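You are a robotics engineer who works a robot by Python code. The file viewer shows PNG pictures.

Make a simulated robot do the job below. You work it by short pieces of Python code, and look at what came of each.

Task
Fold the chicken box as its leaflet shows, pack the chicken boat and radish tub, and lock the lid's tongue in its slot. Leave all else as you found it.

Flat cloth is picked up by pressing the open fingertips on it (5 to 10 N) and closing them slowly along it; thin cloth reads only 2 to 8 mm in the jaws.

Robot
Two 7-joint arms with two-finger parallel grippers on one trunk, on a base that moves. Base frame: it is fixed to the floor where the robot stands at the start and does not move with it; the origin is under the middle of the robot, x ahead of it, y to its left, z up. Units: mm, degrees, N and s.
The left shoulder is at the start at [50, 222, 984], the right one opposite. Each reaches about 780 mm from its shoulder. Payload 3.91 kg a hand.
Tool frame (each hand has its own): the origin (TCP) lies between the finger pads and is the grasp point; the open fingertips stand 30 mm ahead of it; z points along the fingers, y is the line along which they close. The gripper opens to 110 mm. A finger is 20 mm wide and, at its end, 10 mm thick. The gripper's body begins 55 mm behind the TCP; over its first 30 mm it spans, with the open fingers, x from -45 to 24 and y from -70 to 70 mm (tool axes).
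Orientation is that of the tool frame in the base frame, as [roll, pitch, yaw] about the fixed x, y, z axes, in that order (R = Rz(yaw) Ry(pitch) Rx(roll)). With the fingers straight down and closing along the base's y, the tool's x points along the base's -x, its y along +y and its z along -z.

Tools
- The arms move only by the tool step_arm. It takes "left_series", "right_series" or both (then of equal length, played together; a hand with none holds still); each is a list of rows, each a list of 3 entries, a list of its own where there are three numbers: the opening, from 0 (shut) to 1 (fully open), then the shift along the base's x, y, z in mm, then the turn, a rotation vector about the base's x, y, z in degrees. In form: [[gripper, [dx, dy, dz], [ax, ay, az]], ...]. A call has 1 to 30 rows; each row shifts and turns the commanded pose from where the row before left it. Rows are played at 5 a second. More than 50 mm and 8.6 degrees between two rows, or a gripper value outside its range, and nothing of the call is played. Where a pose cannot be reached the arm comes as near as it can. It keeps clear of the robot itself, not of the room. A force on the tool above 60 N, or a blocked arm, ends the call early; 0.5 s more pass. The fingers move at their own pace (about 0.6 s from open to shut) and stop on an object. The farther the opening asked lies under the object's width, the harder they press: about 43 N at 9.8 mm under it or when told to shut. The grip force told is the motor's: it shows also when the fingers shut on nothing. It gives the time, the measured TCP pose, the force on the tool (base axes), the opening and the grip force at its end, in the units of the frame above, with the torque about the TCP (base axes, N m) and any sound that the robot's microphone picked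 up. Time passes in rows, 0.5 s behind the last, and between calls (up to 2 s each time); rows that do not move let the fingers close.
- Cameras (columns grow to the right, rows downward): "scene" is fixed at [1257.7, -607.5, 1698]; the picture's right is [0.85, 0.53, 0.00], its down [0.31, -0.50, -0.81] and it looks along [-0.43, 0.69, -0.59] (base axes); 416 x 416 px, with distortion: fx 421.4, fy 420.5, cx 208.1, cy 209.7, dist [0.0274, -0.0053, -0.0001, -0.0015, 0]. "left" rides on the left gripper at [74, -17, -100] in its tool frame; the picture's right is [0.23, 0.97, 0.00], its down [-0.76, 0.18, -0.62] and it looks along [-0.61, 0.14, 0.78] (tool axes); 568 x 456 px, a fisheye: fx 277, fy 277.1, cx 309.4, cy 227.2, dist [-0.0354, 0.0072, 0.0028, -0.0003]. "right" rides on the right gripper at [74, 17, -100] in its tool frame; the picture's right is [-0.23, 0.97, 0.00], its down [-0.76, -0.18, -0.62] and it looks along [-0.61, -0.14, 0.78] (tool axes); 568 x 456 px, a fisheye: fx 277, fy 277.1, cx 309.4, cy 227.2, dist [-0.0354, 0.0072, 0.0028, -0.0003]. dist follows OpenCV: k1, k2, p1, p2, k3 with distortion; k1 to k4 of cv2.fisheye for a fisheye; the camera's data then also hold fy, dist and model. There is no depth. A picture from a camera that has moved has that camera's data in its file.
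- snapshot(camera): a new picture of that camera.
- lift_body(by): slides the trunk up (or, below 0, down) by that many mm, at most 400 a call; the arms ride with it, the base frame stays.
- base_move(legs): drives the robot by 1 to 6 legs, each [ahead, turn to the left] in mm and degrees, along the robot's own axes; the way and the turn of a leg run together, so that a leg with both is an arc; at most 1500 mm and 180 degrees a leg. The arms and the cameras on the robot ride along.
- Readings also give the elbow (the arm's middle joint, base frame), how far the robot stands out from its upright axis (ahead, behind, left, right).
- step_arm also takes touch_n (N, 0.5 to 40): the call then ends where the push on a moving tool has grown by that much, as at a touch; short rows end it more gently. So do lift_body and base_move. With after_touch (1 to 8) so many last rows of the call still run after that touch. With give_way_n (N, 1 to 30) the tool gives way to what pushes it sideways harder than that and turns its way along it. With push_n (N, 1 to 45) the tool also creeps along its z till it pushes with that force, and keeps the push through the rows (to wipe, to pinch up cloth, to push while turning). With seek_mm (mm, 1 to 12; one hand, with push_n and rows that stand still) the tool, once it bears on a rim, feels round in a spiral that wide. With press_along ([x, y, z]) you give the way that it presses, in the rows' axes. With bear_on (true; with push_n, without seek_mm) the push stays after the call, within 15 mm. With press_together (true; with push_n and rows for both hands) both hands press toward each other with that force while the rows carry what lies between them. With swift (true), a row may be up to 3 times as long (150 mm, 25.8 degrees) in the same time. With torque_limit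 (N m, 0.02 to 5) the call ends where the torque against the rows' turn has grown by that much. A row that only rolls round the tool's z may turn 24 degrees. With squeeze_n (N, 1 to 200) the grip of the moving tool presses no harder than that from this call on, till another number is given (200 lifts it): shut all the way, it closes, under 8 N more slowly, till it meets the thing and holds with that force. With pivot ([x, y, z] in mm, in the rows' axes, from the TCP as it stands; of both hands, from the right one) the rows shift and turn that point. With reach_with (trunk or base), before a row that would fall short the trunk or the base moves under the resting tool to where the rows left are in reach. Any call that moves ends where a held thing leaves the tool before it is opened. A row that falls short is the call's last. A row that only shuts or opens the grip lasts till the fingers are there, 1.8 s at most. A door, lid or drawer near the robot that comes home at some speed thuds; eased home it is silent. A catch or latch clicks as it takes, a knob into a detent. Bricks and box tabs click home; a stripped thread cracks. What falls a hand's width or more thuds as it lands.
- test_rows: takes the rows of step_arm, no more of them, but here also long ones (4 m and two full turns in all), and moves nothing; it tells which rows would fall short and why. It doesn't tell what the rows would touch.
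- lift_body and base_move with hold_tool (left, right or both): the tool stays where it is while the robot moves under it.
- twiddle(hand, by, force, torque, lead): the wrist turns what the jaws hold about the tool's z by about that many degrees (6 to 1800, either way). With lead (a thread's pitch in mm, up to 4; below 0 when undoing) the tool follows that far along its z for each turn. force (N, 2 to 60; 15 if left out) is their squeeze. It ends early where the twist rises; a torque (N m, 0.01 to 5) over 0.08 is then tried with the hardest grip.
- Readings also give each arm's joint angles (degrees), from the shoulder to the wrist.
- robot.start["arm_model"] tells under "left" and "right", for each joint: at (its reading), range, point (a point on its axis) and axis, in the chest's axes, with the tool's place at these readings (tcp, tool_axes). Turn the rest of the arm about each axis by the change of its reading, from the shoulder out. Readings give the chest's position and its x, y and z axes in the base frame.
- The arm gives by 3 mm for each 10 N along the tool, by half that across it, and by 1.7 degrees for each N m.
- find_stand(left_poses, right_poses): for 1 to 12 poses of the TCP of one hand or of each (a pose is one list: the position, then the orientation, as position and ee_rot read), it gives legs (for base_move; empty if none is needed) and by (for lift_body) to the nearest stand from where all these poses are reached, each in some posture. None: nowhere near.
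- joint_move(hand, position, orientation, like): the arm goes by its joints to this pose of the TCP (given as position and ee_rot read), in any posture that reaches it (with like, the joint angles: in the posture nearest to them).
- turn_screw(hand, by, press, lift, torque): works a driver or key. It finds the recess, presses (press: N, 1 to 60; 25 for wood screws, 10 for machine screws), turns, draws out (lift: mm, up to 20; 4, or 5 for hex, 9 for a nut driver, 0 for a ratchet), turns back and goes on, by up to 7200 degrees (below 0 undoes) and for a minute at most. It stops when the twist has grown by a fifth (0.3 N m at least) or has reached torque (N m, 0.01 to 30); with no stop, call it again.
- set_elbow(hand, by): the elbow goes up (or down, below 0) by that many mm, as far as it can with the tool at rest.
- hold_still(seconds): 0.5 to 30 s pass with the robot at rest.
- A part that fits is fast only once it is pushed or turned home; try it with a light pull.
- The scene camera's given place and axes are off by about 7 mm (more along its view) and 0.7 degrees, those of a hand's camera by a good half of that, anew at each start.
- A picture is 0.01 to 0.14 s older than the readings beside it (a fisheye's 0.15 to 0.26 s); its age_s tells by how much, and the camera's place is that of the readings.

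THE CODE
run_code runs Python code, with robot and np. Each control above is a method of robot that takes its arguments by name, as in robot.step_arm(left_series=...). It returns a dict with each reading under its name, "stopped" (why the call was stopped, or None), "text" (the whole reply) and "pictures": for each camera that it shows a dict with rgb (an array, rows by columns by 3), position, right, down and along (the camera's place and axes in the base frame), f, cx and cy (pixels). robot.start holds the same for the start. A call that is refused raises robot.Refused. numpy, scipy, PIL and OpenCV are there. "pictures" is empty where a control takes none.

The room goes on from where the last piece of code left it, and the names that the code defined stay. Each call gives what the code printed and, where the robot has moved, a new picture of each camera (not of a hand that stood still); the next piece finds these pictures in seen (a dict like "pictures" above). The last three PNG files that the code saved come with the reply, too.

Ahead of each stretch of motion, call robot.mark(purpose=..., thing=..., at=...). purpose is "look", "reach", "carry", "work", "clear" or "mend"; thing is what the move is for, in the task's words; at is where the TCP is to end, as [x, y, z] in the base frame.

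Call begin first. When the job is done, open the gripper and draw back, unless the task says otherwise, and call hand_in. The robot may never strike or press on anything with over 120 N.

Request:
begin()

```text
The code runs in /workdir/runs/start0.
clock: 0.0
left_position: [399.6, 367.6, 969.7]
left_ee_rot: [-179.9, 0.0, 179.9]
left_force: [0.4, -0.3, 0.1]
left_torque: [0.0, -0.03, 0.0]
left_grip_width: 109.8
left_gripper_force: 0.1
left_joint angles: [110.7, 67.8, -82.5, 97.2, 102.0, -115.2, 32.7]
left_elbow: [170.7, 489.1, 1030.6]
right_position: [397.5, -68.1, 988.8]
right_ee_rot: [180.0, 0.0, 179.9]
right_force: [0.5, -0.3, 0.4]
right_torque: [0.0, -0.03, -0.05]
right_grip_width: 110.1
right_gripper_force: 0.0
right_joint angles: [102.4, 22.2, -67.9, 94.4, -75.1, 115.2, -102.1]
right_elbow: [325.7, -315.5, 1053.2]
trunk travel left (down, up): [-226.0, 256.0]
robot x, y, heading: [2.4, 1.9, -0.2]
stands out: [447.0, 293.0, 552.0, 384.0]
chest position: [0.2, -0.3, 984.2]
chest axes: [[1.0, 0.0, 0.0], [0.0, 1.0, 0.0], [0.0, 0.0, 1.0]]
at 0 s; pictures: scene, right, left
```

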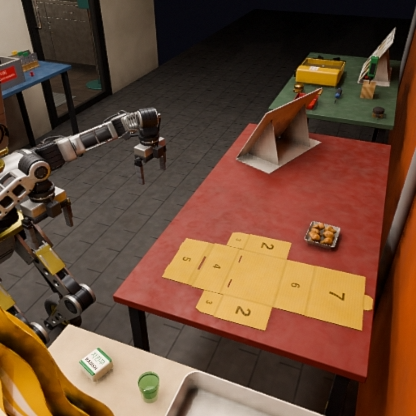

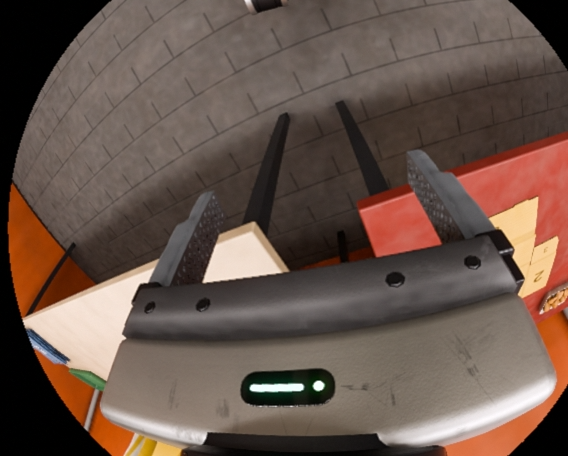

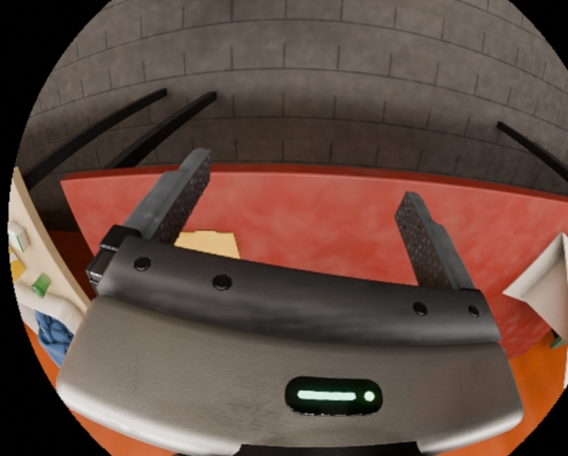

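```python
import cv2
from PIL import Image
print(robot.start.keys())
for k,v in robot.start['pictures'].items():
    print(k,{a:b for a,b in v.items() if a!='rgb'})
print(robot.start['arm_model'])
def save(rgb,name,box=None,s=1):
    im=Image.fromarray(np.asarray(rgb).astype(np.uint8))
    if box: im=im.crop(box)
    im=im.resize((int(im.width*s),int(im.height*s)),Image.BICUBIC); im.save(name)
P=robot.start['pictures']
save(P['scene']['rgb'],'a.png',s=3)
save(P['scene']['rgb'],'b.png',(150,200,390,350),s=5)
print([m for m in dir(robot) if not m.startswith('_')])
```

```text
dict_keys(['stopped', 'text', 'clock', 'left_position', 'left_ee_rot', 'left_force', 'left_torque', 'left_grip_width', 'left_gripper_force', 'left_joint angles', 'left_elbow', 'right_position', 'right_ee_rot', 'right_force', 'right_torque', 'right_grip_width', 'right_gripper_force', 'right_joint angles', 'right_elbow', 'trunk travel left (down, up)', 'robot x, y, heading', 'stands out', 'chest position', 'chest axes', 'pictures', 'arm_model'])
scene {'position': array([1257.7, -607.5, 1698. ]), 'right': array([0.8494, 0.5277, 0.    ]), 'down': array([ 0.3108, -0.5003, -0.8081]), 'along': array([-0.4264,  0.6865, -0.589 ]), 'f': 421.4, 'cx': 208.1, 'cy': 209.7, 'fy': 420.5, 'dist': array([ 0.0274, -0.0053, -0.0001, -0.0015,  0.    ]), 'model': 'radial', 'age_s': 0.062}
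right {'position': array([ 322.8,  -51.9, 1088.9]), 'right': array([ 0.2277,  0.9737, -0.0022]), 'down': array([ 0.7616, -0.1767,  0.6235]), 'along': array([ 0.6067, -0.1437, -0.7818]), 'f': 277.0, 'cx': 309.4, 'cy': 227.2, 'fy': 277.1, 'dist': array([-0.0354,  0.0072,  0.0028, -0.0003]), 'model': 'fisheye', 'age_s': 0.188}
left {'position': array([ 326. ,  350. , 1069.8]), 'right': array([-2.264e-01,  9.740e-01,  2.000e-04]), 'down': array([0.7619, 0.1771, 0.623 ]), 'along': array([ 0.6068,  0.1412, -0.7822]), 'f': 277.0, 'cx': 309.4, 'cy': 227.2, 'fy': 277.1, 'dist': array([-0.0354,  0.0072,  0.0028, -0.0003]), 'model': 'fisheye', 'age_s': 0.18}
{'left': {'at': [110.66, 67.77, -82.51, 97.22, 102.04, -115.17, 32.7], 'range': [[-66.0, 170.0], [-23.0, 147.0], [-147.0, 147.0], [2.0, 144.0], [-164.0, 164.0], [-115.0, 115.0], [-172.0, 172.0]], 'point': [[50.0, 157.8, 0.0], [50.0, 222.2, 0.0], [81.6, 304.9, 11.9], [171.6, 490.2, 48.6], [250.9, 462.6, 91.6], [400.1, 367.0, 174.9], [400.1, 366.9, 119.9]], 'axis': [[0.0, -1.0, 0.0], [-0.3528, 0.0, 0.9357], [-0.354, -0.9257, -0.1335], [0.4627, -0.0493, -0.8851], [-0.7618, 0.4884, -0.4255], [-0.5399, -0.8417, 0.0004], [0.0, 0.0004, 1.0]], 'slides': [False, False, False, False, False, False, False], 'tcp': [400.1, 366.9, -15.1], 'tool_axes': [[-1.0, -0.0005, 0.0], [-0.0005, 1.0, -0.0004], [0.0, -0.0004, -1.0]]}, 'right': {'at': [102.4, 22.15, -67.94, 94.42, -75.13, 115.16, -102.12], 'range': [[-66.0, 170.0], [-23.0, 147.0], [-147.0, 147.0], [2.0, 144.0], [-164.0, 164.0], [-115.0, 115.0], [-172.0, 172.0]], 'point': [[50.0, -157.8, 0.0], [50.0, -222.2, 0.0], [130.8, -255.9, 17.8], [324.4, -317.3, 68.0], [360.4, -241.9, 111.8], [397.6, -68.6, 195.1], [397.6, -68.6, 140.1]], 'axis': [[0.0, -1.0, 0.0], [0.2147, 0.0, -0.9767], [0.9046, -0.3771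, 0.1988], [-0.3373, -0.3478, 0.8748], [0.1901, 0.8849, 0.4252], [-0.9777, 0.2101, 0.0], [0.0, 0.0, -1.0]], 'slides': [False, False, False, False, False, False, False], 'tcp': [397.6, -68.6, 5.1], 'tool_axes': [[-1.0, 0.0, 0.0], [0.0, 1.0, 0.0], [0.0, 0.0, -1.0]]}}
['Refused', 'start']
at 0 s; pictures: a.png, b.png
```

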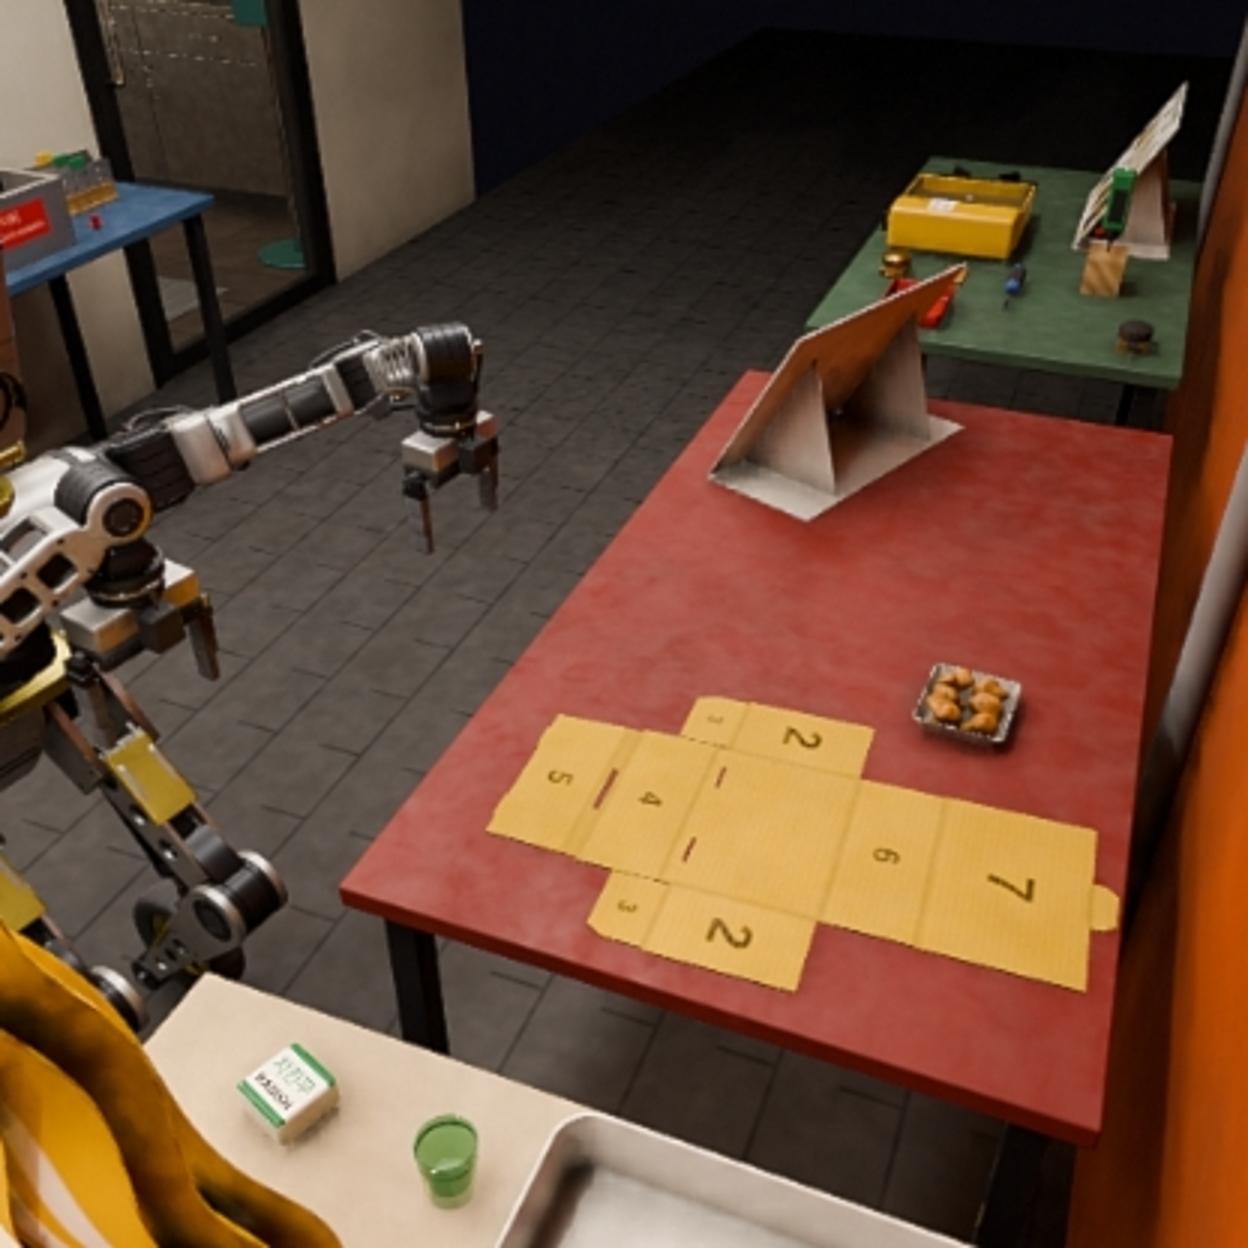

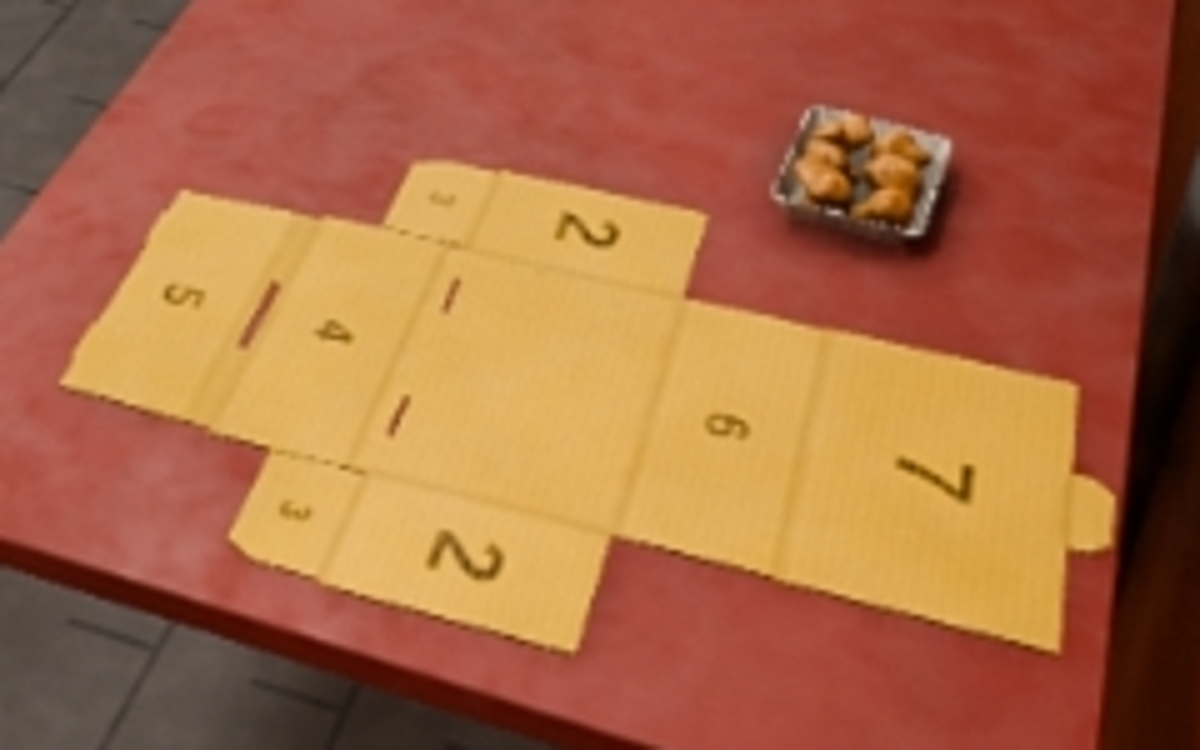

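```python
from scipy.spatial.transform import Rotation as Ro
np.set_printoptions(precision=1,suppress=True)
def Kd(c):
    return np.array([[c['f'],0,c['cx']],[0,c['fy'],c['cy']],[0,0,1.]]),np.array(c['dist'],float)
def Rc(c): return np.array([c['right'],c['down'],c['along']]).T
def ray(c,uv):
    K,d=Kd(c); p=np.array(uv,float).reshape(-1,1,2)
    n=(cv2.fisheye.undistortPoints(p,K,d) if c['model']=='fisheye' else cv2.undistortPoints(p,K,d)).reshape(-1,2)
    v=np.c_[n,np.ones(len(n))]@Rc(c).T
    v/=np.linalg.norm(v,axis=1)[:,None]
    return v if np.ndim(uv)>1 else v[0]
def proj(c,X):
    X=np.array(X,float); one=X.ndim==1
    q=(X.reshape(-1,3)-c['position'])@Rc(c); K,d=Kd(c)
    if c['model']=='fisheye':
        r=np.hypot(q[:,0],q[:,1])+1e-12; th=np.arctan2(r,q[:,2])
        td=th*(1+d[0]*th**2+d[1]*th**4+d[2]*th**6+d[3]*th**8)
        uv=np.c_[K[0,0]*td*q[:,0]/r+K[0,2],K[1,1]*td*q[:,1]/r+K[1,2]]
    else:
        x=q[:,0]/q[:,2];y=q[:,1]/q[:,2];r2=x*x+y*y;k=1+d[0]*r2+d[1]*r2**2+d[4]*r2**3
        xd=x*k+2*d[2]*x*y+d[3]*(r2+2*x*x);yd=y*k+d[2]*(r2+2*y*y)+2*d[3]*x*y
        uv=np.c_[K[0,0]*xd+K[0,2],K[1,1]*yd+K[1,2]]
    return uv[0] if one else uv
def onz(c,uv,z):
    v=ray(c,uv); t=(z-c['position'][2])/v[...,2]
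    return c['position']+v*(t[...,None] if v.ndim>1 else t)
def tri(obs):
    A=np.zeros((3,3));b=np.zeros(3)
    for c,uv in obs:
        v=ray(c,uv);M=np.eye(3)-np.outer(v,v);A+=M;b+=M@c['position']
    X=np.linalg.solve(A,b)
    return X,[float(np.linalg.norm(np.cross(X-c['position'],ray(c,uv))).round(1)) for c,uv in obs]
S=P['scene'];L=P['left'];Rr=P['right']
print('table corner',tri([(S,(113.5,296)),(L,(62,181)),(Rr,(359,208))]))
print('cream corner',tri([(S,(68.5,324)),(Rr,(254,231))]))
save(L['rgb'],'a.png',s=2);save(Rr['rgb'],'b.png',s=2)
```

```text
table corner (array([563.6, -33. , 760.7]), [8.4, 6.7, 3.8])
cream corner (array([ 550.9, -183.8,  783.5]), [4.6, 4.6])
at 0 s; pictures: a.png, b.png
```

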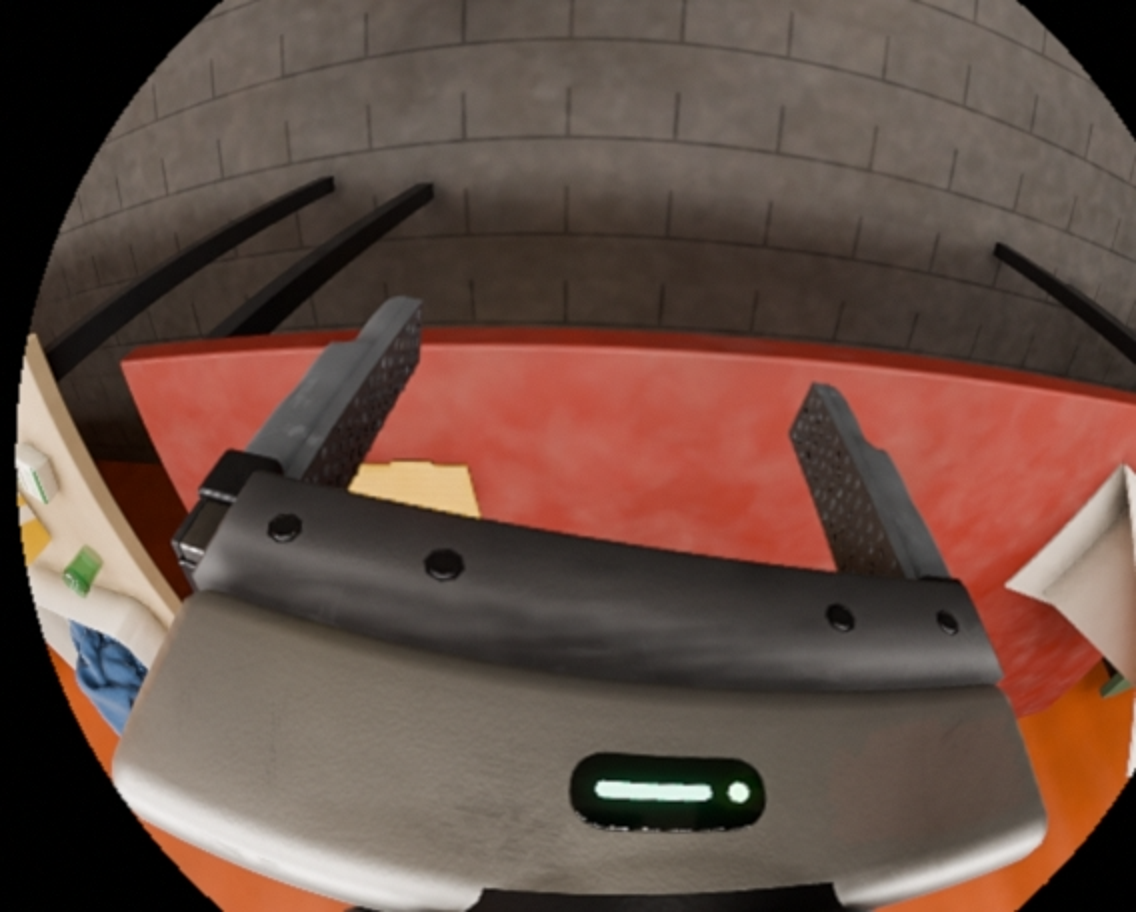

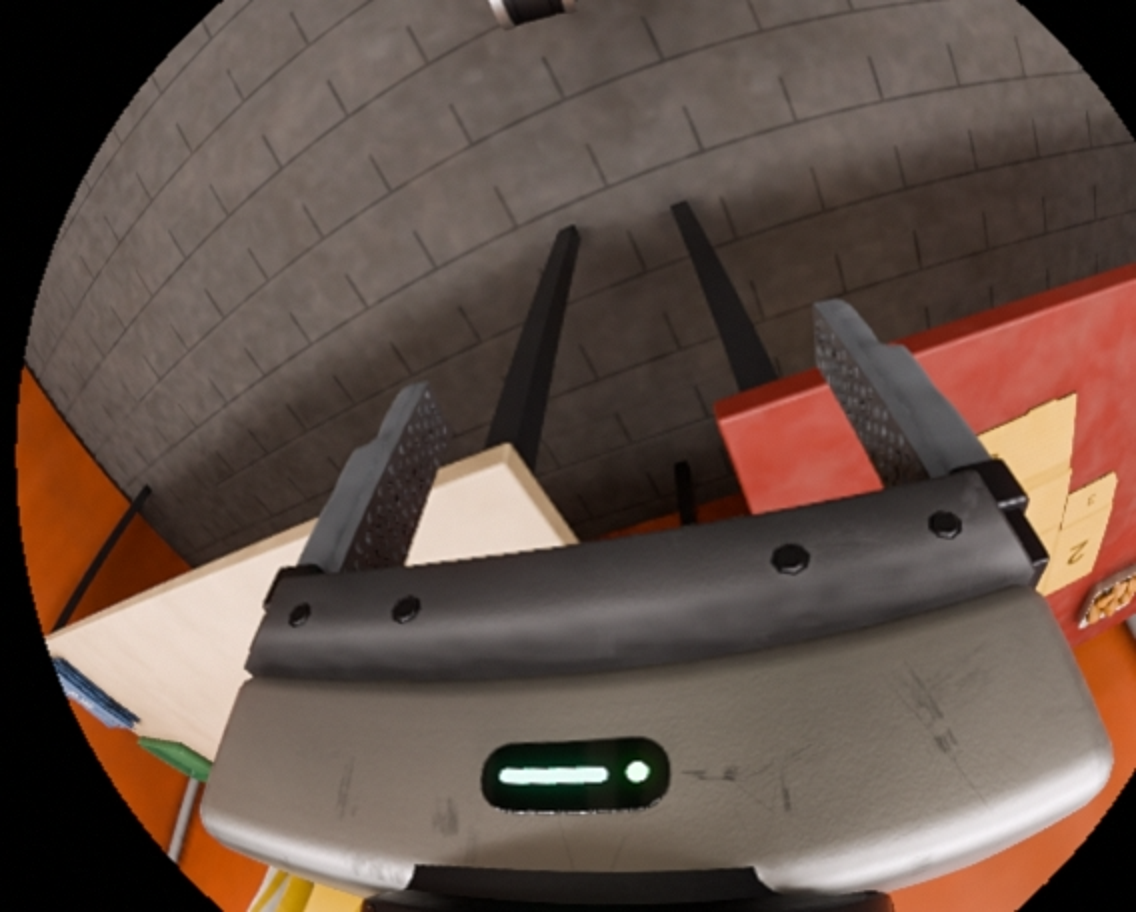

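```python
from PIL import ImageDraw
def ortho(c,z,x0,x1,y0,y1,s,name=None,grid=50):
    # picture: up = +x, left = +y
    xs=np.arange(x1,x0,-1/s);ys=np.arange(y1,y0,-1/s)
    XX,YY=np.meshgrid(xs,ys,indexing='ij')
    uv=proj(c,np.c_[XX.ravel(),YY.ravel(),np.full(XX.size,z)]).astype(np.float32)
    im=cv2.remap(np.asarray(c['rgb']).astype(np.uint8),uv[:,0].reshape(XX.shape),uv[:,1].reshape(XX.shape),cv2.INTER_CUBIC)
    I=Image.fromarray(im);d=ImageDraw.Draw(I)
    if grid:
        for x in range(int(np.ceil(x0/grid)*grid),int(x1),grid):
            r=(x1-x)*s; d.line([(0,r),(8,r)],fill=(0,255,255)); d.text((10,r-5),str(x),fill=(0,255,255))
            for y in range(int(np.ceil(y0/grid)*grid),int(y1),grid):
                q=(y1-y)*s; d.line([(q-2,r),(q+2,r)],fill=(0,120,255));d.line([(q,r-2),(q,r+2)],fill=(0,120,255))
        for y in range(int(np.ceil(y0/grid)*grid),int(y1),grid):
            q=(y1-y)*s; d.text((q-8,2),str(y),fill=(0,255,255))
    if name: I.save(name)
    return I
ortho(S,760,450,1300,-400,1250,0.8,'a.png',100)
ortho(S,760,550,1300,-80,520,1.8,'b.png',50)
for n,uv in dict(st1=(711,479),st2=(807,520),st3=(962,426),tc=(341,888),tc2=(1099,1130),tc3=(747,370),tc4=(1172,436)).items():
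    print(n,onz(S,np.array(uv)/3-1/3,760))
print(tri([(S,(289/3,1085/3)),(L,(17,235))]))
```

```text
st1 [484. 883. 760.]
st2 [658.1 850.6 760. ]
st3 [ 744.9 1249.4  760. ]
tc [569.  -27.2 760. ]
tc2 [1270.7  102.   760. ]
tc3 [ 350.6 1257.7  760. ]
tc4 [1040.  1389.8  760. ]
(array([ 705.8, -238. ,  806.6]), [6.7, 6.7])
at 0 s; pictures: a.png, b.png
```

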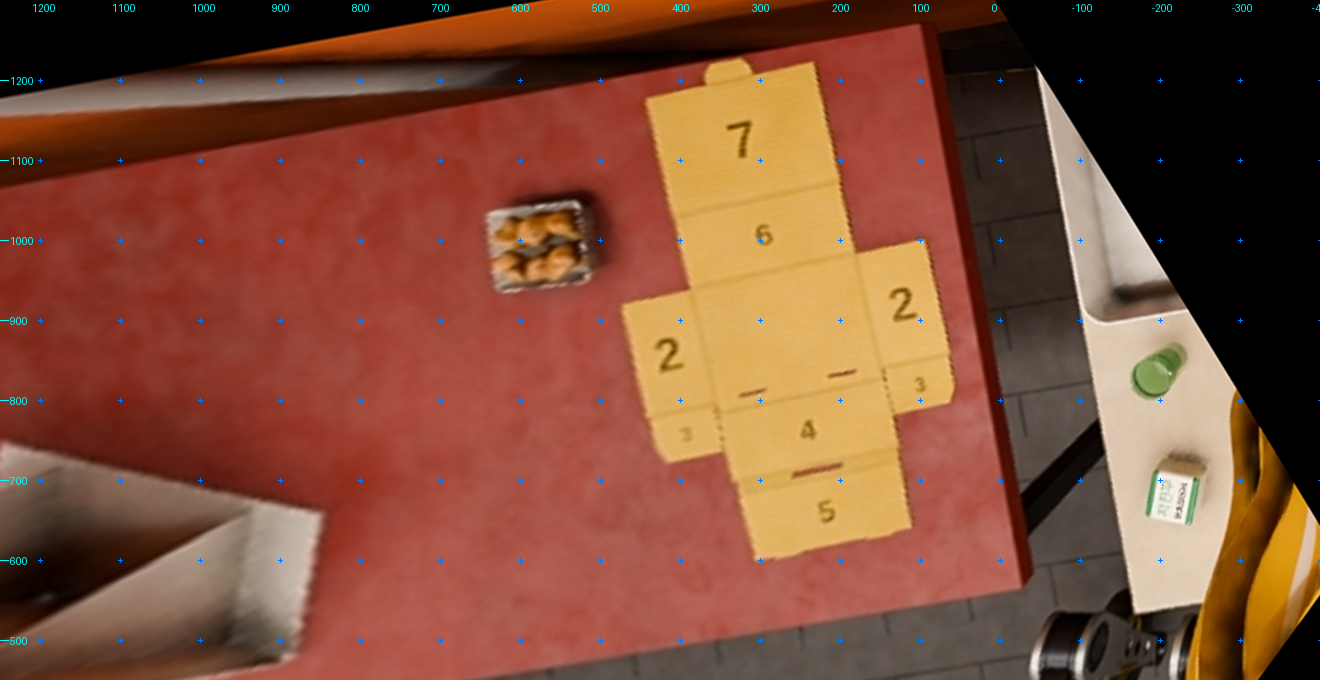

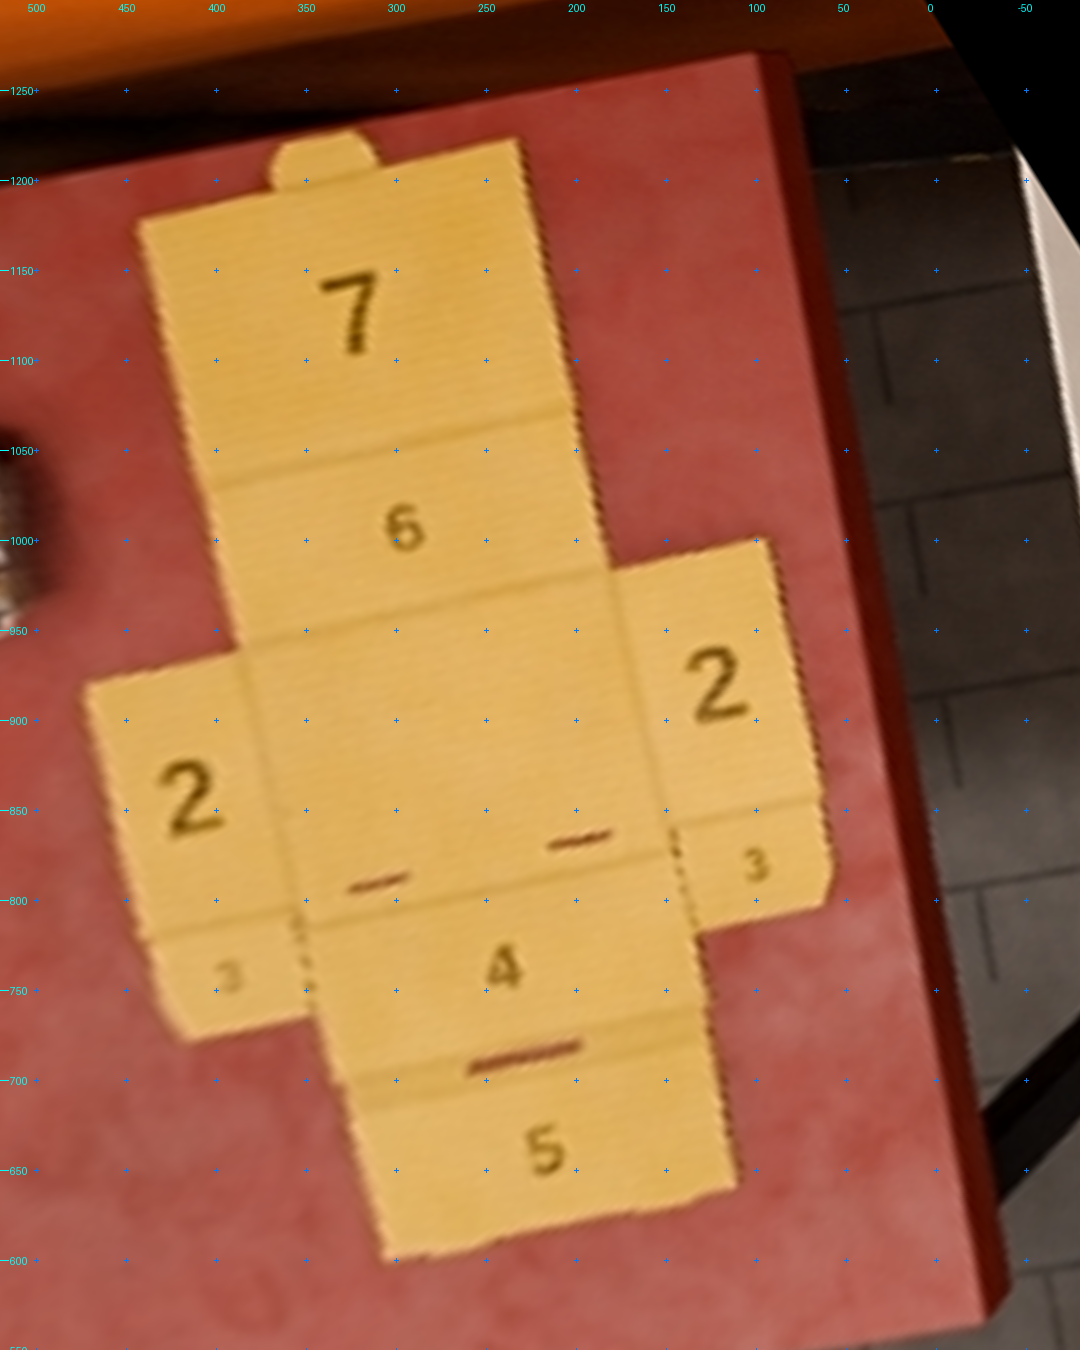

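```python
print('red leg',tri([(L,(213,94)),(Rr,(340,103))]),onz(L,(213,94),0),onz(Rr,(340,103),0))
print('cream leg',tri([(L,(164,91)),(Rr,(286,116))]),onz(Rr,(286,116),0))
print('red leg2',onz(L,(500,125),0))
print('knee',tri([(S,(250/3,890/3)),(Rr,(266,0))]))
print('wheel',onz(S,(110/3,1000/3),60),onz(S,(165/3,925/3),60))
save(S['rgb'],'a.png',(0,100,140,370),s=5)
# leaflet stand top corner guesses
for z in (900,950,1000): print(z,onz(S,(800/3,338/3),z),onz(S,(958/3,264/3),z))
print(robot.start['text'])
```

```text
red leg (array([594.9,   9.4, -33.5]), [0.2, 0.2]) [586.9  19.7   0. ] [586.6   7.6   0. ]
cream leg (array([ 596.7, -216.7,  -20.2]), [1.1, 1.1]) [ 592.9 -213.7    0. ]
red leg2 [ 361.2 1271.2    0. ]
knee (array([295.8, -40.3, 611.6]), [90.2, 90.2])
wheel [-89.4  43.2  60. ] [-133.8  191.8   60. ]
900 [ 504.8 1126.   900. ] [ 602.1 1566.8  900. ]
950 [ 552.  1017.4  950. ] [ 643.2 1430.6  950. ]
1000 [ 599.2  908.7 1000. ] [ 684.3 1294.4 1000. ]
clock: 0.0
left_position: [399.6, 367.6, 969.7]
left_ee_rot: [-179.9, 0.0, 179.9]
left_force: [0.4, -0.3, 0.1]
left_torque: [0.0, -0.03, 0.0]
left_grip_width: 109.8
left_gripper_force: 0.1
left_joint angles: [110.7, 67.8, -82.5, 97.2, 102.0, -115.2, 32.7]
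left_elbow: [170.7, 489.1, 1030.6]
right_position: [397.5, -68.1, 988.8]
right_ee_rot: [180.0, 0.0, 179.9]
right_force: [0.5, -0.3, 0.4]
right_torque: [0.0, -0.03, -0.05]
right_grip_width: 110.1
right_gripper_force: 0.0
right_joint angles: [102.4, 22.2, -67.9, 94.4, -75.1, 115.2, -102.1]
right_elbow: [325.7, -315.5, 1053.2]
trunk travel left (down, up): [-226.0, 256.0]
robot x, y, heading: [2.4, 1.9, -0.2]
stands out: [447.0, 293.0, 552.0, 384.0]
chest position: [0.2, -0.3, 984.2]
chest axes: [[1.0, 0.0, 0.0], [0.0, 1.0, 0.0], [0.0, 0.0, 1.0]]
at 0 s; pictures: a.png
```

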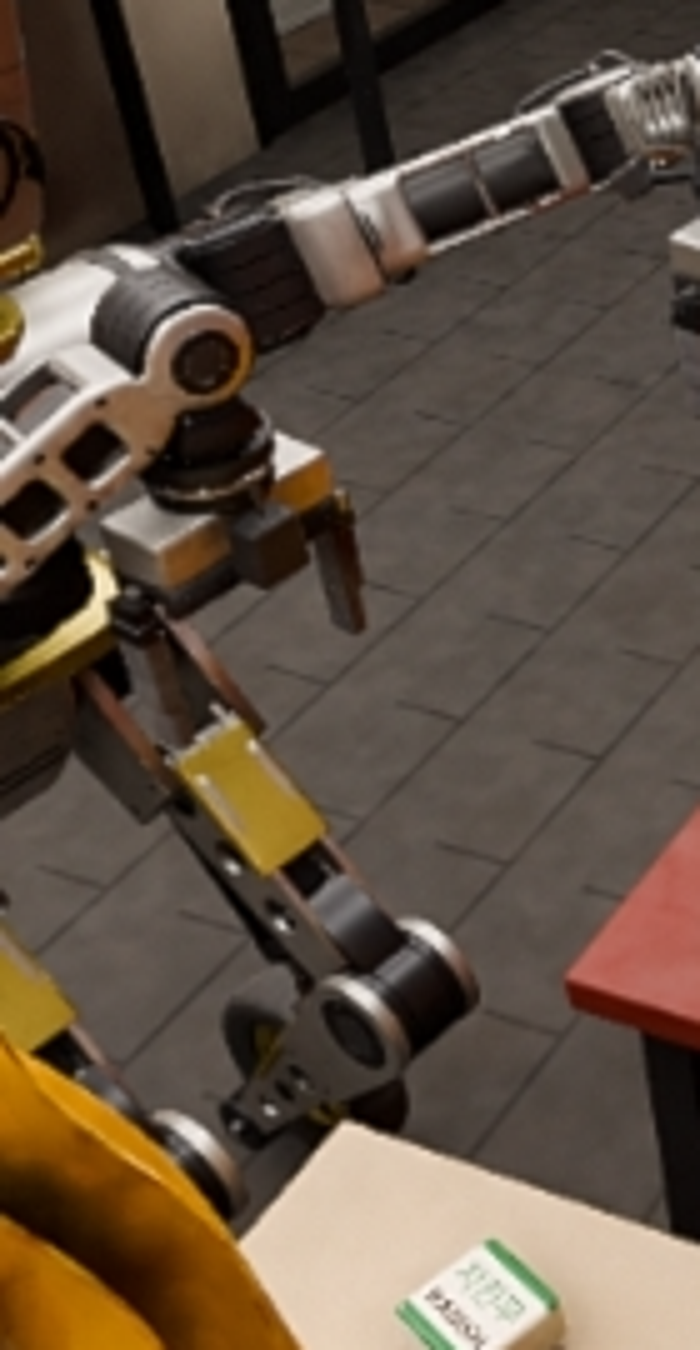

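```python
X,e=tri([(S,(35,335)),(Rr,(264,-3))]);print(X,e)
print(onz(S,(250/3,890/3),X[2]))
print(onz(Rr,[(247,5),(252,13),(283,5),(287,0)],X[2]))
```

```text
[ 186.6 -113.6  408.9] [14.9, 14.9]
[212.3 122.8 408.9]
[[ 183.9 -167.9  408.9]
 [ 208.7 -162.1  408.9]
 [ 210.6  -88.6  408.9]
 [ 200.3  -76.8  408.9]]
at 0 s; pictures: none, as the robot has not moved
```

```python
from scipy.optimize import least_squares
def simlegs(p,legs):
    x,y,h=p
    for a,t in legs:
        for i in range(100):
            hh=np.radians(h+t/200); x+=a/100*np.cos(hh); y+=a/100*np.sin(hh); h+=t/100
    return np.array([x,y,h])
p0=robot.start['robot x, y, heading']
f=lambda q:[[70,q[0]],[q[1],q[2]]]
r=least_squares(lambda q:simlegs(p0,f(q))-[302,191,11.8],[50,300,-38]);print(f(r.x))
f=lambda q:[[40,q[0]],[q[1],0],[70,q[2]]]
r=least_squares(lambda q:simlegs(p0,f(q))-[302,191,11.8],[50,300,-38]);legs=[[float(a),float(b)] for a,b in f(r.x)];print(legs)
robot.mark(purpose='reach',thing='chicken box',at=[705,205,989])
st=robot.base_move(legs=legs);print(st['text'])
```

```text
[[70, np.float64(55.194520380232255)], [np.float64(294.17706566323994), np.float64(-43.19452038016222)]]
[[40.0, 36.89646962885094], [248.11442263923377, 0.0], [70.0, -24.89646962884801]]
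clock: 4.9
left_position: [616.9, 631.3, 968.6]
left_ee_rot: [-180.0, 0.0, -168.1]
left_force: [0.4, -0.1, -0.6]
left_torque: [0.02, -0.03, 0.01]
left_grip_width: 109.8
left_gripper_force: 0.0
left_joint angles: [110.6, 67.7, -82.4, 97.1, 102.0, -115.2, 32.6]
left_elbow: [367.0, 705.5, 1031.4]
right_position: [704.5, 204.8, 988.6]
right_ee_rot: [-180.0, 0.0, -168.2]
right_force: [-1.2, -0.9, 0.0]
right_torque: [0.0, -0.01, 0.01]
right_grip_width: 110.1
right_gripper_force: 0.1
right_joint angles: [102.4, 22.2, -67.9, 94.6, -75.1, 115.2, -102.0]
right_elbow: [683.8, -55.7, 1051.8]
trunk travel left (down, up): [-226.0, 256.0]
robot x, y, heading: [298.3, 187.5, 11.9]
stands out: [448.0, 293.0, 552.0, 385.0]
chest position: [300.9, 189.7, 982.7]
chest axes: [[0.9784, 0.2065, 0.0002], [-0.2065, 0.9784, -0.0001], [-0.0002, 0.0, 1.0]]
at 5 s; pictures: scene, right, left
```

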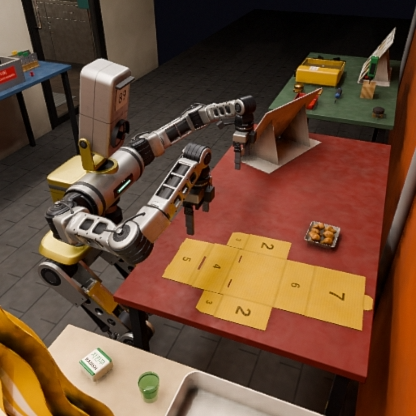

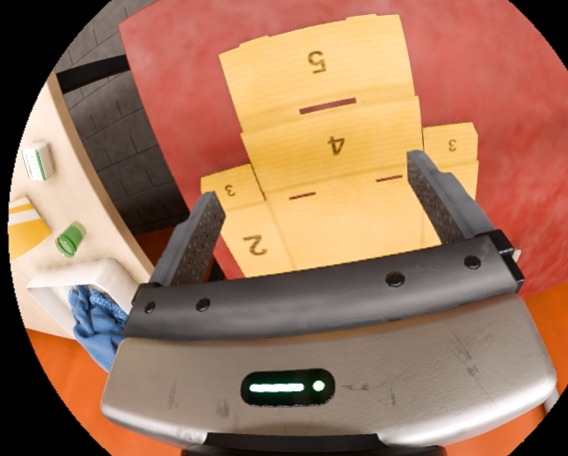

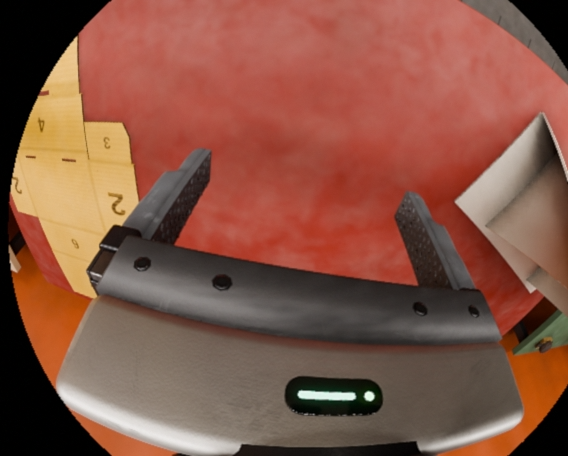

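```python
V1=dict(seen)
AM=robot.start['arm_model']
def fk(h,q,full=False):
    m=AM[h];R=np.eye(3);t=np.zeros(3);pts=[]
    for i in range(7):
        p=np.array(m['point'][i]);a=np.array(m['axis'][i]);a=a/np.linalg.norm(a)
        pts.append(R@p+t)
        Ri=cv2.Rodrigues(a*np.radians(q[i]-m['at'][i]))[0]
        t=R@(p-Ri@p)+t;R=R@Ri
    T=R@np.array(m['tcp'])+t;A=R@np.array(m['tool_axes']).T
    return (T,A,pts) if full else (T,A)
def chest(s=None):
    s=s or st
    return np.array(s['chest position']),np.array(s['chest axes']).T
def pose(h,s=None):
    s=s or st
    return np.array(s[h+'_position'],float),Ro.from_euler('xyz',s[h+'_ee_rot'],degrees=True).as_matrix()
def rv(R): return cv2.Rodrigues(R)[0].ravel()*180/np.pi
def Rv(v): return cv2.Rodrigues(np.radians(np.array(v,float)))[0]
def ik(h,p,R,q0=None,ch=None,w=0.02):
    cp,cR=ch or chest(); pl=cR.T@(np.array(p)-cp);Rl=cR.T@R
    rg=np.array(AM[h]['range']); q0=np.clip(np.array(q0 if q0 is not None else st[h+'_joint angles'],float),rg[:,0]+.01,rg[:,1]-.01)
    def f(q):
        T,A=fk(h,q);return np.r_[T-pl,3*rv(A@Rl.T),w*(q-q0)]
    r=least_squares(f,q0,bounds=(rg[:,0],rg[:,1]),max_nfev=60)
    return r.x,np.linalg.norm(r.fun[:3]),np.linalg.norm(r.fun[3:6])/3
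for h in('left','right'):
    cp,cR=chest();T,A=fk(h,st[h+'_joint angles']);print(cR@T+cp,pose(h)[0])
def unit(v): v=np.array(v,float);return v/np.linalg.norm(v)
def Rzx(z,x):
    z=unit(z);x=unit(np.array(x,float)-z*np.dot(x,z));return np.array([x,np.cross(z,x),z]).T
print('stand corners',tri([(V1['left'],(542,113)),(S,(711/3,479/3))]),tri([(V1['left'],(455,201)),(S,(807/3,520/3)),(L,(503,292))]))
C=np.array([592,1066,888.]);N=np.array([-.87,.19,.454])
cp,cR=chest();rg=np.array(AM['left']['range'])
vt=unit([-0.3,0.1,0.95])
q00=np.clip(st['left_joint angles'],rg[:,0]+4,rg[:,1]-4)
rng=np.random.default_rng(0)
for k in range(10):
    q0=q00 if k==0 else np.clip(q00+rng.normal(0,60,7),rg[:,0]+9,rg[:,1]-9)
    q0=np.clip(q0,rg[:,0]+9,rg[:,1]-9)
    def f(q):
        T,A=fk('left',q);T=cR@T+cp;A=cR@A;c=T+A@[74,-17,-100]
        return np.r_[c-(C+N*230),600*(A@vt-unit(C-c)),0.3*(q-q00),3*min(0,q[3]-22)]
    r=least_squares(f,q0,bounds=(rg[:,0]+8,rg[:,1]-8))
    T,A,pts=fk('left',r.x,True);T=cR@T+cp;A=cR@A
    print(round(r.cost),r.x,'tcp',T,'cam',T+A@[74,-17,-100],'z',(A[:,2]*100).round(),'x',(A[:,0]*100).round(),'el',cR@pts[3]+cp)
```

```text
[617.  631.4 968. ] [616.9 631.3 968.6]
[703.5 204.3 987.9] [704.5 204.8 988.6]
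stand corners (array([ 406.3, 1024.1,  665.3]), [6.2, 6.2]) (array([644.9, 884.1, 752.2]), [7.7, 13.0, 13.5])
2248 [ 105.7   82.5  -74.3   21.9  108.6  -74.5 -149.8] tcp [ 499.6 1034.9  950. ] cam [ 390.6 1080.8  992.2] z [ 79.  22. -58.] x [-28.  96.  -2.] el [ 296.6  714.9 1003.5]
2248 [ 105.7   82.5  -74.3   21.9  108.6  -74.5 -149.8] tcp [ 499.6 1034.9  950. ] cam [ 390.6 1080.8  992.2] z [ 79.  22. -58.] x [-28.  96.  -2.] el [ 296.6  714.9 1003.5]
2248 [ 105.7   82.5  -74.3   21.9  108.6  -74.5 -149.8] tcp [ 499.6 1034.9  950. ] cam [ 390.6 1080.8  992.2] z [ 79.  22. -58.] x [-28.  96.  -2.] el [ 296.6  714.9 1003.5]
2248 [ 105.7   82.5  -74.3   21.9  108.6  -74.5 -149.8] tcp [ 499.6 1034.9  950. ] cam [ 390.6 1080.8  992.2] z [ 79.  22. -58.] x [-28.  96.  -2.] el [ 296.6  714.9 1003.5]
2248 [ 105.7   82.5  -74.3   21.9  108.6  -74.5 -149.8] tcp [ 499.6 1034.9  950. ] cam [ 390.6 1080.8  992.2] z [ 79.  22. -58.] x [-28.  96.  -2.] el [ 296.6  714.9 1003.5]
2248 [ 105.7   82.5  -74.3   21.9  108.6  -74.5 -149.8] tcp [ 499.6 1034.9  950. ] cam [ 390.6 1080.8  992.2] z [ 79.  22. -58.] x [-28.  96.  -2.] el [ 296.6  714.9 1003.5]
2248 [ 105.7   82.5  -74.3   21.9  108.6  -74.5 -149.8] tcp [ 499.6 1034.9  950. ] cam [ 390.6 1080.8  992.2] z [ 79.  22. -58.] x [-28.  96.  -2.] el [ 296.6  714.9 1003.5]
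1357 [ 95.1  87.5 -88.5  21.  148.6 -68.3 153. ] tcp [ 484.1 1040.5  924.8] cam [ 391.  1088.4  994.1] z [ 90.  21. -38.] x [ 6. 81. 59.] el [275.  714.3 986.1]
1357 [ 95.1  87.5 -88.5  21.  148.6 -68.3 153. ] tcp [ 484.1 1040.5  924.8] cam [ 391.  1088.4  994.1] z [ 90.  21. -38.] x [ 6. 81. 59.] el [275.  714.3 986.1]
1357 [ 95.1  87.5 -88.5  21.  148.6 -68.3 153. ] tcp [ 484.1 1040.5  924.8] cam [ 391.  1088.4  994.1] z [ 90.  21. -38.] x [ 6. 81. 59.] el [275.  714.3 986.1]
at 5 s; pictures: none, as the robot has not moved
```

```python
print(onz(V1['left'],(542,113),757),onz(V1['left'],(455,201),757),tri([(V1['left'],(542,113)),(L,(562,233))]),tri([(V1['left'],(455,201)),(L,(503,292))]))
from scipy.interpolate import PchipInterpolator
from scipy.spatial.transform import RotationSpline, Slerp
def interp(wps,vmax=40,wmax=7.5,n=None,smooth=True):
    # wps: list of (p,R,g); returns dense list without the first
    d=[max(np.linalg.norm(np.array(b[0])-a[0])/vmax,np.linalg.norm(rv(b[1]@a[1].T))/wmax,0.2) for a,b in zip(wps,wps[1:])]
    t=np.r_[0,np.cumsum(d)]; n=n or max(1,int(np.ceil(t[-1])))
    ts=np.linspace(0,t[-1],n+1)[1:]; ts[-1]=t[-1]
    Pp=np.array([w[0] for w in wps],float)
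    pp=PchipInterpolator(t,Pp)(ts) if smooth else np.array([np.interp(ts,t,Pp[:,i]) for i in range(3)]).T
    RR=Slerp(t,Ro.from_matrix([w[1] for w in wps]))(ts).as_matrix()
    gg=np.interp(ts,t,[w[2] for w in wps])
    return list(zip(pp,RR,gg))
def torows(start,path):
    p,R=start[:2];rows=[]
    for q,Q,g in path:
        rows.append([float(np.clip(g,0,1)),[float(a) for a in np.array(q)-p],[float(a) for a in rv(Q@R.T)]]);p,R=np.array(q),Q
    return rows
def simpath(h,path,q=None,ch=None,verbose=True):
    q=q if q is not None else st[h+'_joint angles'];out=[]
    for i,(p,R,g) in enumerate(path):
        q,e1,e2=ik(h,p,R,q,ch);out.append((q,e1,e2))
        if verbose: print(i,np.array(p),q,round(e1,1),round(e2,1))
    return out
def handpts(g=1,h='left'):
    o=g*55;pts=[]
    for s in(-1,1):
        for x in(-10,10):
            for z in(30,0,-30): pts.append([x,s*(o+10),z])
        for x in(-45,24): pts.append([x,s*70,-55])
        for x in(-45,60): pts.append([x,s*70,-120])
        for x in(-45,45): pts.append([x,s*45,-230])
    sy=-1 if h=='left' else 1
    pts+= [[95,sy*17+20,-90],[95,sy*17-20,-90],[95,sy*17,-130]]
    return np.array(pts,float)
p,R=pose('left')
Rf=Rzx([.79,.22,-.58],[-.28,.96,-.02])
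sl=Slerp([0,1],Ro.from_matrix([R,Rf]))
wps=[(p,R,1),([440,740,1000],sl(.45).as_matrix(),1),([410,900,990],sl(.8).as_matrix(),1),([478,1035,962],Rf,1)]
path=interp(wps)
o=simpath('left',path)
e1=unit([.213,.977,0]);e2=np.cross(e1,N)
for pp,RR,g in path:
    X=handpts()@RR.T+pp-C
    d=np.c_[np.maximum(abs(X@e1)-215,0),np.maximum(abs(X@e2)-155,0),X@N]
    print(round(np.linalg.norm(d,axis=1).min()),end=' ')
print(robot.test_rows(left_series=torows((p,R),path))['text'])
```

```text
[435.7 923.  757. ] [635.8 880.2 757. ] (array([446.3, 892.3, 787. ]), [0.3, 0.3]) (array([628.8, 856.1, 783.1]), [0.7, 0.7])
0 [576.9 641.9 977.2] [ 123.5   75.   -92.6  105.6  102.8 -115.    26.7] 0.0 0.0
1 [539.9 655.9 984.7] [ 149.5   81.3 -115.4  112.   102.4 -115.    18.5] 0.0 0.0
2 [506.9 672.8 990.9] [ 170.    85.7 -132.5  115.    98.8 -115.     9.9] 19.7 1.3
3 [479.  692.1 995.6] [  75.4   99.6  -34.1  118.7   98.4 -115.    -3.1] 0.1 0.0
4 [457.  713.3 998.7] [  79.7  108.4  -39.5  119.4   98.3 -108.2  -16.3] 0.0 0.0
5 [ 441.8  736.  1000. ] [  83.8  114.4  -44.6  118.6   97.2 -102.2  -28.9] 0.0 0.0
6 [432.  761.9 999.6] [ 87.2 118.4 -49.4 116.2  95.9 -96.4 -41.4] 0.0 0.0
7 [423.3 793.9 998.2] [ 90.3 120.9 -54.2 111.7  95.  -90.7 -54.7] 0.0 0.0
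8 [416.3 829.4 995.9] [ 93.  121.6 -58.5 105.3  95.1 -85.5 -68.3] 0.0 0.0
9 [411.6 865.9 993.1] [ 95.5 120.6 -62.1  97.2  96.2 -81.3 -82.3] 0.0 0.0
10 [410.  900.9 989.9] [ 97.9 118.2 -65.1  88.   98.4 -78.4 -96.1] 0.0 0.0
11 [415.7 934.3 985.4] [  99.2  113.8  -67.    77.8  100.2  -76.7 -107.2] 0.0 0.0
12 [430.4 967.8 978.9] [ 100.2  107.7  -68.8   65.8  102.4  -75.2 -118.5] 0.0 0.0
13 [ 452.  1001.4  970.9] [ 100.8   99.1  -69.4   50.2  104.8  -74.7 -131.3] 0.0 0.0
14 [ 478. 1035.  962.] [ 108.2   83.2  -67.5   20.9  100.2  -78.6 -150.3] 0.0 0.0
129 128 122 120 121 120 118 119 125 133 138 137 127 111 91 left hand would fall short: row 3, 4, 5, 6, 7, 8, 9, 10 (row 3: joint 1, 6 at its end (1 is at the shoulder); short by 21.0 mm and 4.0 degrees; another posture of the arm reaches the last pose; with reach_with the robot looks for a place from which the rows are in reach)
at 5 s; pictures: scene
```

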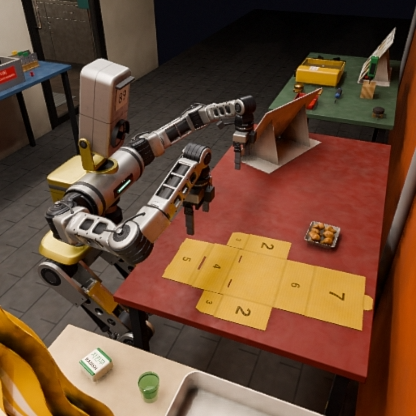

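```python
robot.mark(purpose='look',thing='leaflet',at=[455,1045,972])
st=robot.lift_body(by=130)
p,R=pose('left')
sl=Slerp([0,1],Ro.from_matrix([R,Rf]))
wps=[(p,R,1),([450,750,1030],sl(.5).as_matrix(),1),([405,900,1000],sl(.85).as_matrix(),1),([455,1045,972],Rf,1)]
path=interp(wps);rows=torows((p,R),path)
t=robot.test_rows(left_series=rows)['text'];print(t)
if 'short' not in t:
    st=robot.step_arm(left_series=rows);print(st['text'])
    save(robot.snapshot(camera='left')['pictures']['left']['rgb'],'a.png',s=2)
```

```text
left hand would fall short: row 16 (row 16: joint 3 at its end (1 is at the shoulder); short by 8.0 mm and 1.0 degrees; another posture of the arm reaches the last pose; with reach_with the robot looks for a place from which the rows are in reach)
at 7 s; pictures: scene, right, left
```

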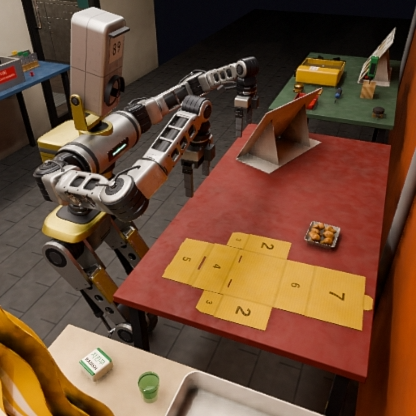

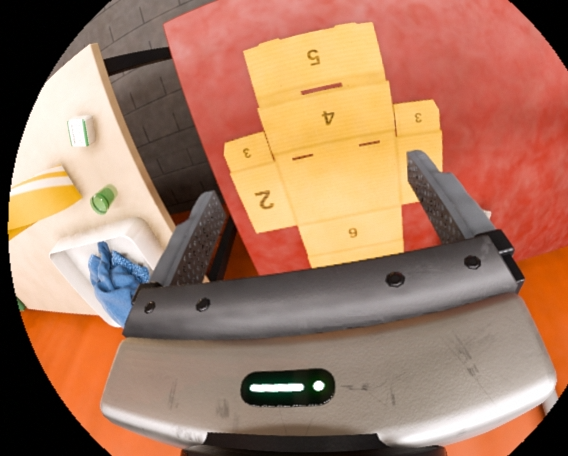

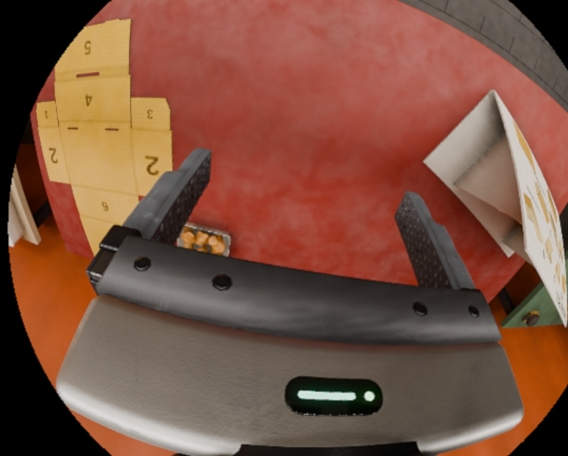

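```python
V2=dict(seen)
print(tri([(V1['left'],(542,113)),(V2['left'],(493,90)),(L,(562,233))]),tri([(V1['left'],(455,201)),(V2['left'],(423,161)),(L,(503,292))]))
wps=[(p,R,1),([450,750,1035],sl(.5).as_matrix(),1),([405,900,1005],sl(.85).as_matrix(),1),([450,1028,985],Rf,1)]
path=interp(wps);rows=torows((p,R),path)
t=robot.test_rows(left_series=rows)['text'];print(t)
if 'short' not in t:
    robot.mark(purpose='look',thing='leaflet',at=[450,1028,985])
    st=robot.step_arm(left_series=rows);print(st['text'])
    save(robot.snapshot(camera='left')['pictures']['left']['rgb'],'a.png',s=2)
```

```text
(array([446.9, 892.9, 786.4]), [0.7, 1.2, 0.8]) (array([630.5, 856.8, 782.1]), [2.0, 2.4, 0.5])
every row is in reach
clock: 10.7
left_position: [448.7, 1028.1, 986.0]
left_ee_rot: [125.3, 1.0, 106.2]
left_force: [0.0, -0.1, -0.2]
left_torque: [0.01, 0.04, -0.02]
left_grip_width: 109.8
left_gripper_force: 0.1
left_joint angles: [142.0, 98.7, -125.8, 35.6, 122.0, -66.4, -155.8]
left_elbow: [233.1, 706.6, 1083.9]
right_position: [703.8, 205.3, 1119.8]
right_ee_rot: [-180.0, 0.0, -168.2]
right_force: [0.7, -0.7, 1.1]
right_torque: [-0.02, 0.01, 0.02]
right_grip_width: 110.1
right_gripper_force: 0.0
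right_joint angles: [102.4, 22.2, -67.9, 94.6, -75.1, 115.1, -102.0]
right_elbow: [683.4, -52.8, 1183.9]
left joints allow a turn about the tool's z of: [10.0, -330.0]
trunk travel left (down, up): [-356.0, 126.0]
robot x, y, heading: [298.5, 187.5, 11.9]
stands out: [442.0, 293.0, 884.0, 385.0]
chest position: [299.9, 189.1, 1113.8]
chest axes: [[0.9785, 0.2062, 0.0003], [-0.2062, 0.9785, 0.0002], [-0.0003, -0.0002, 1.0]]
at 11 s; pictures: scene, left, a.png
```

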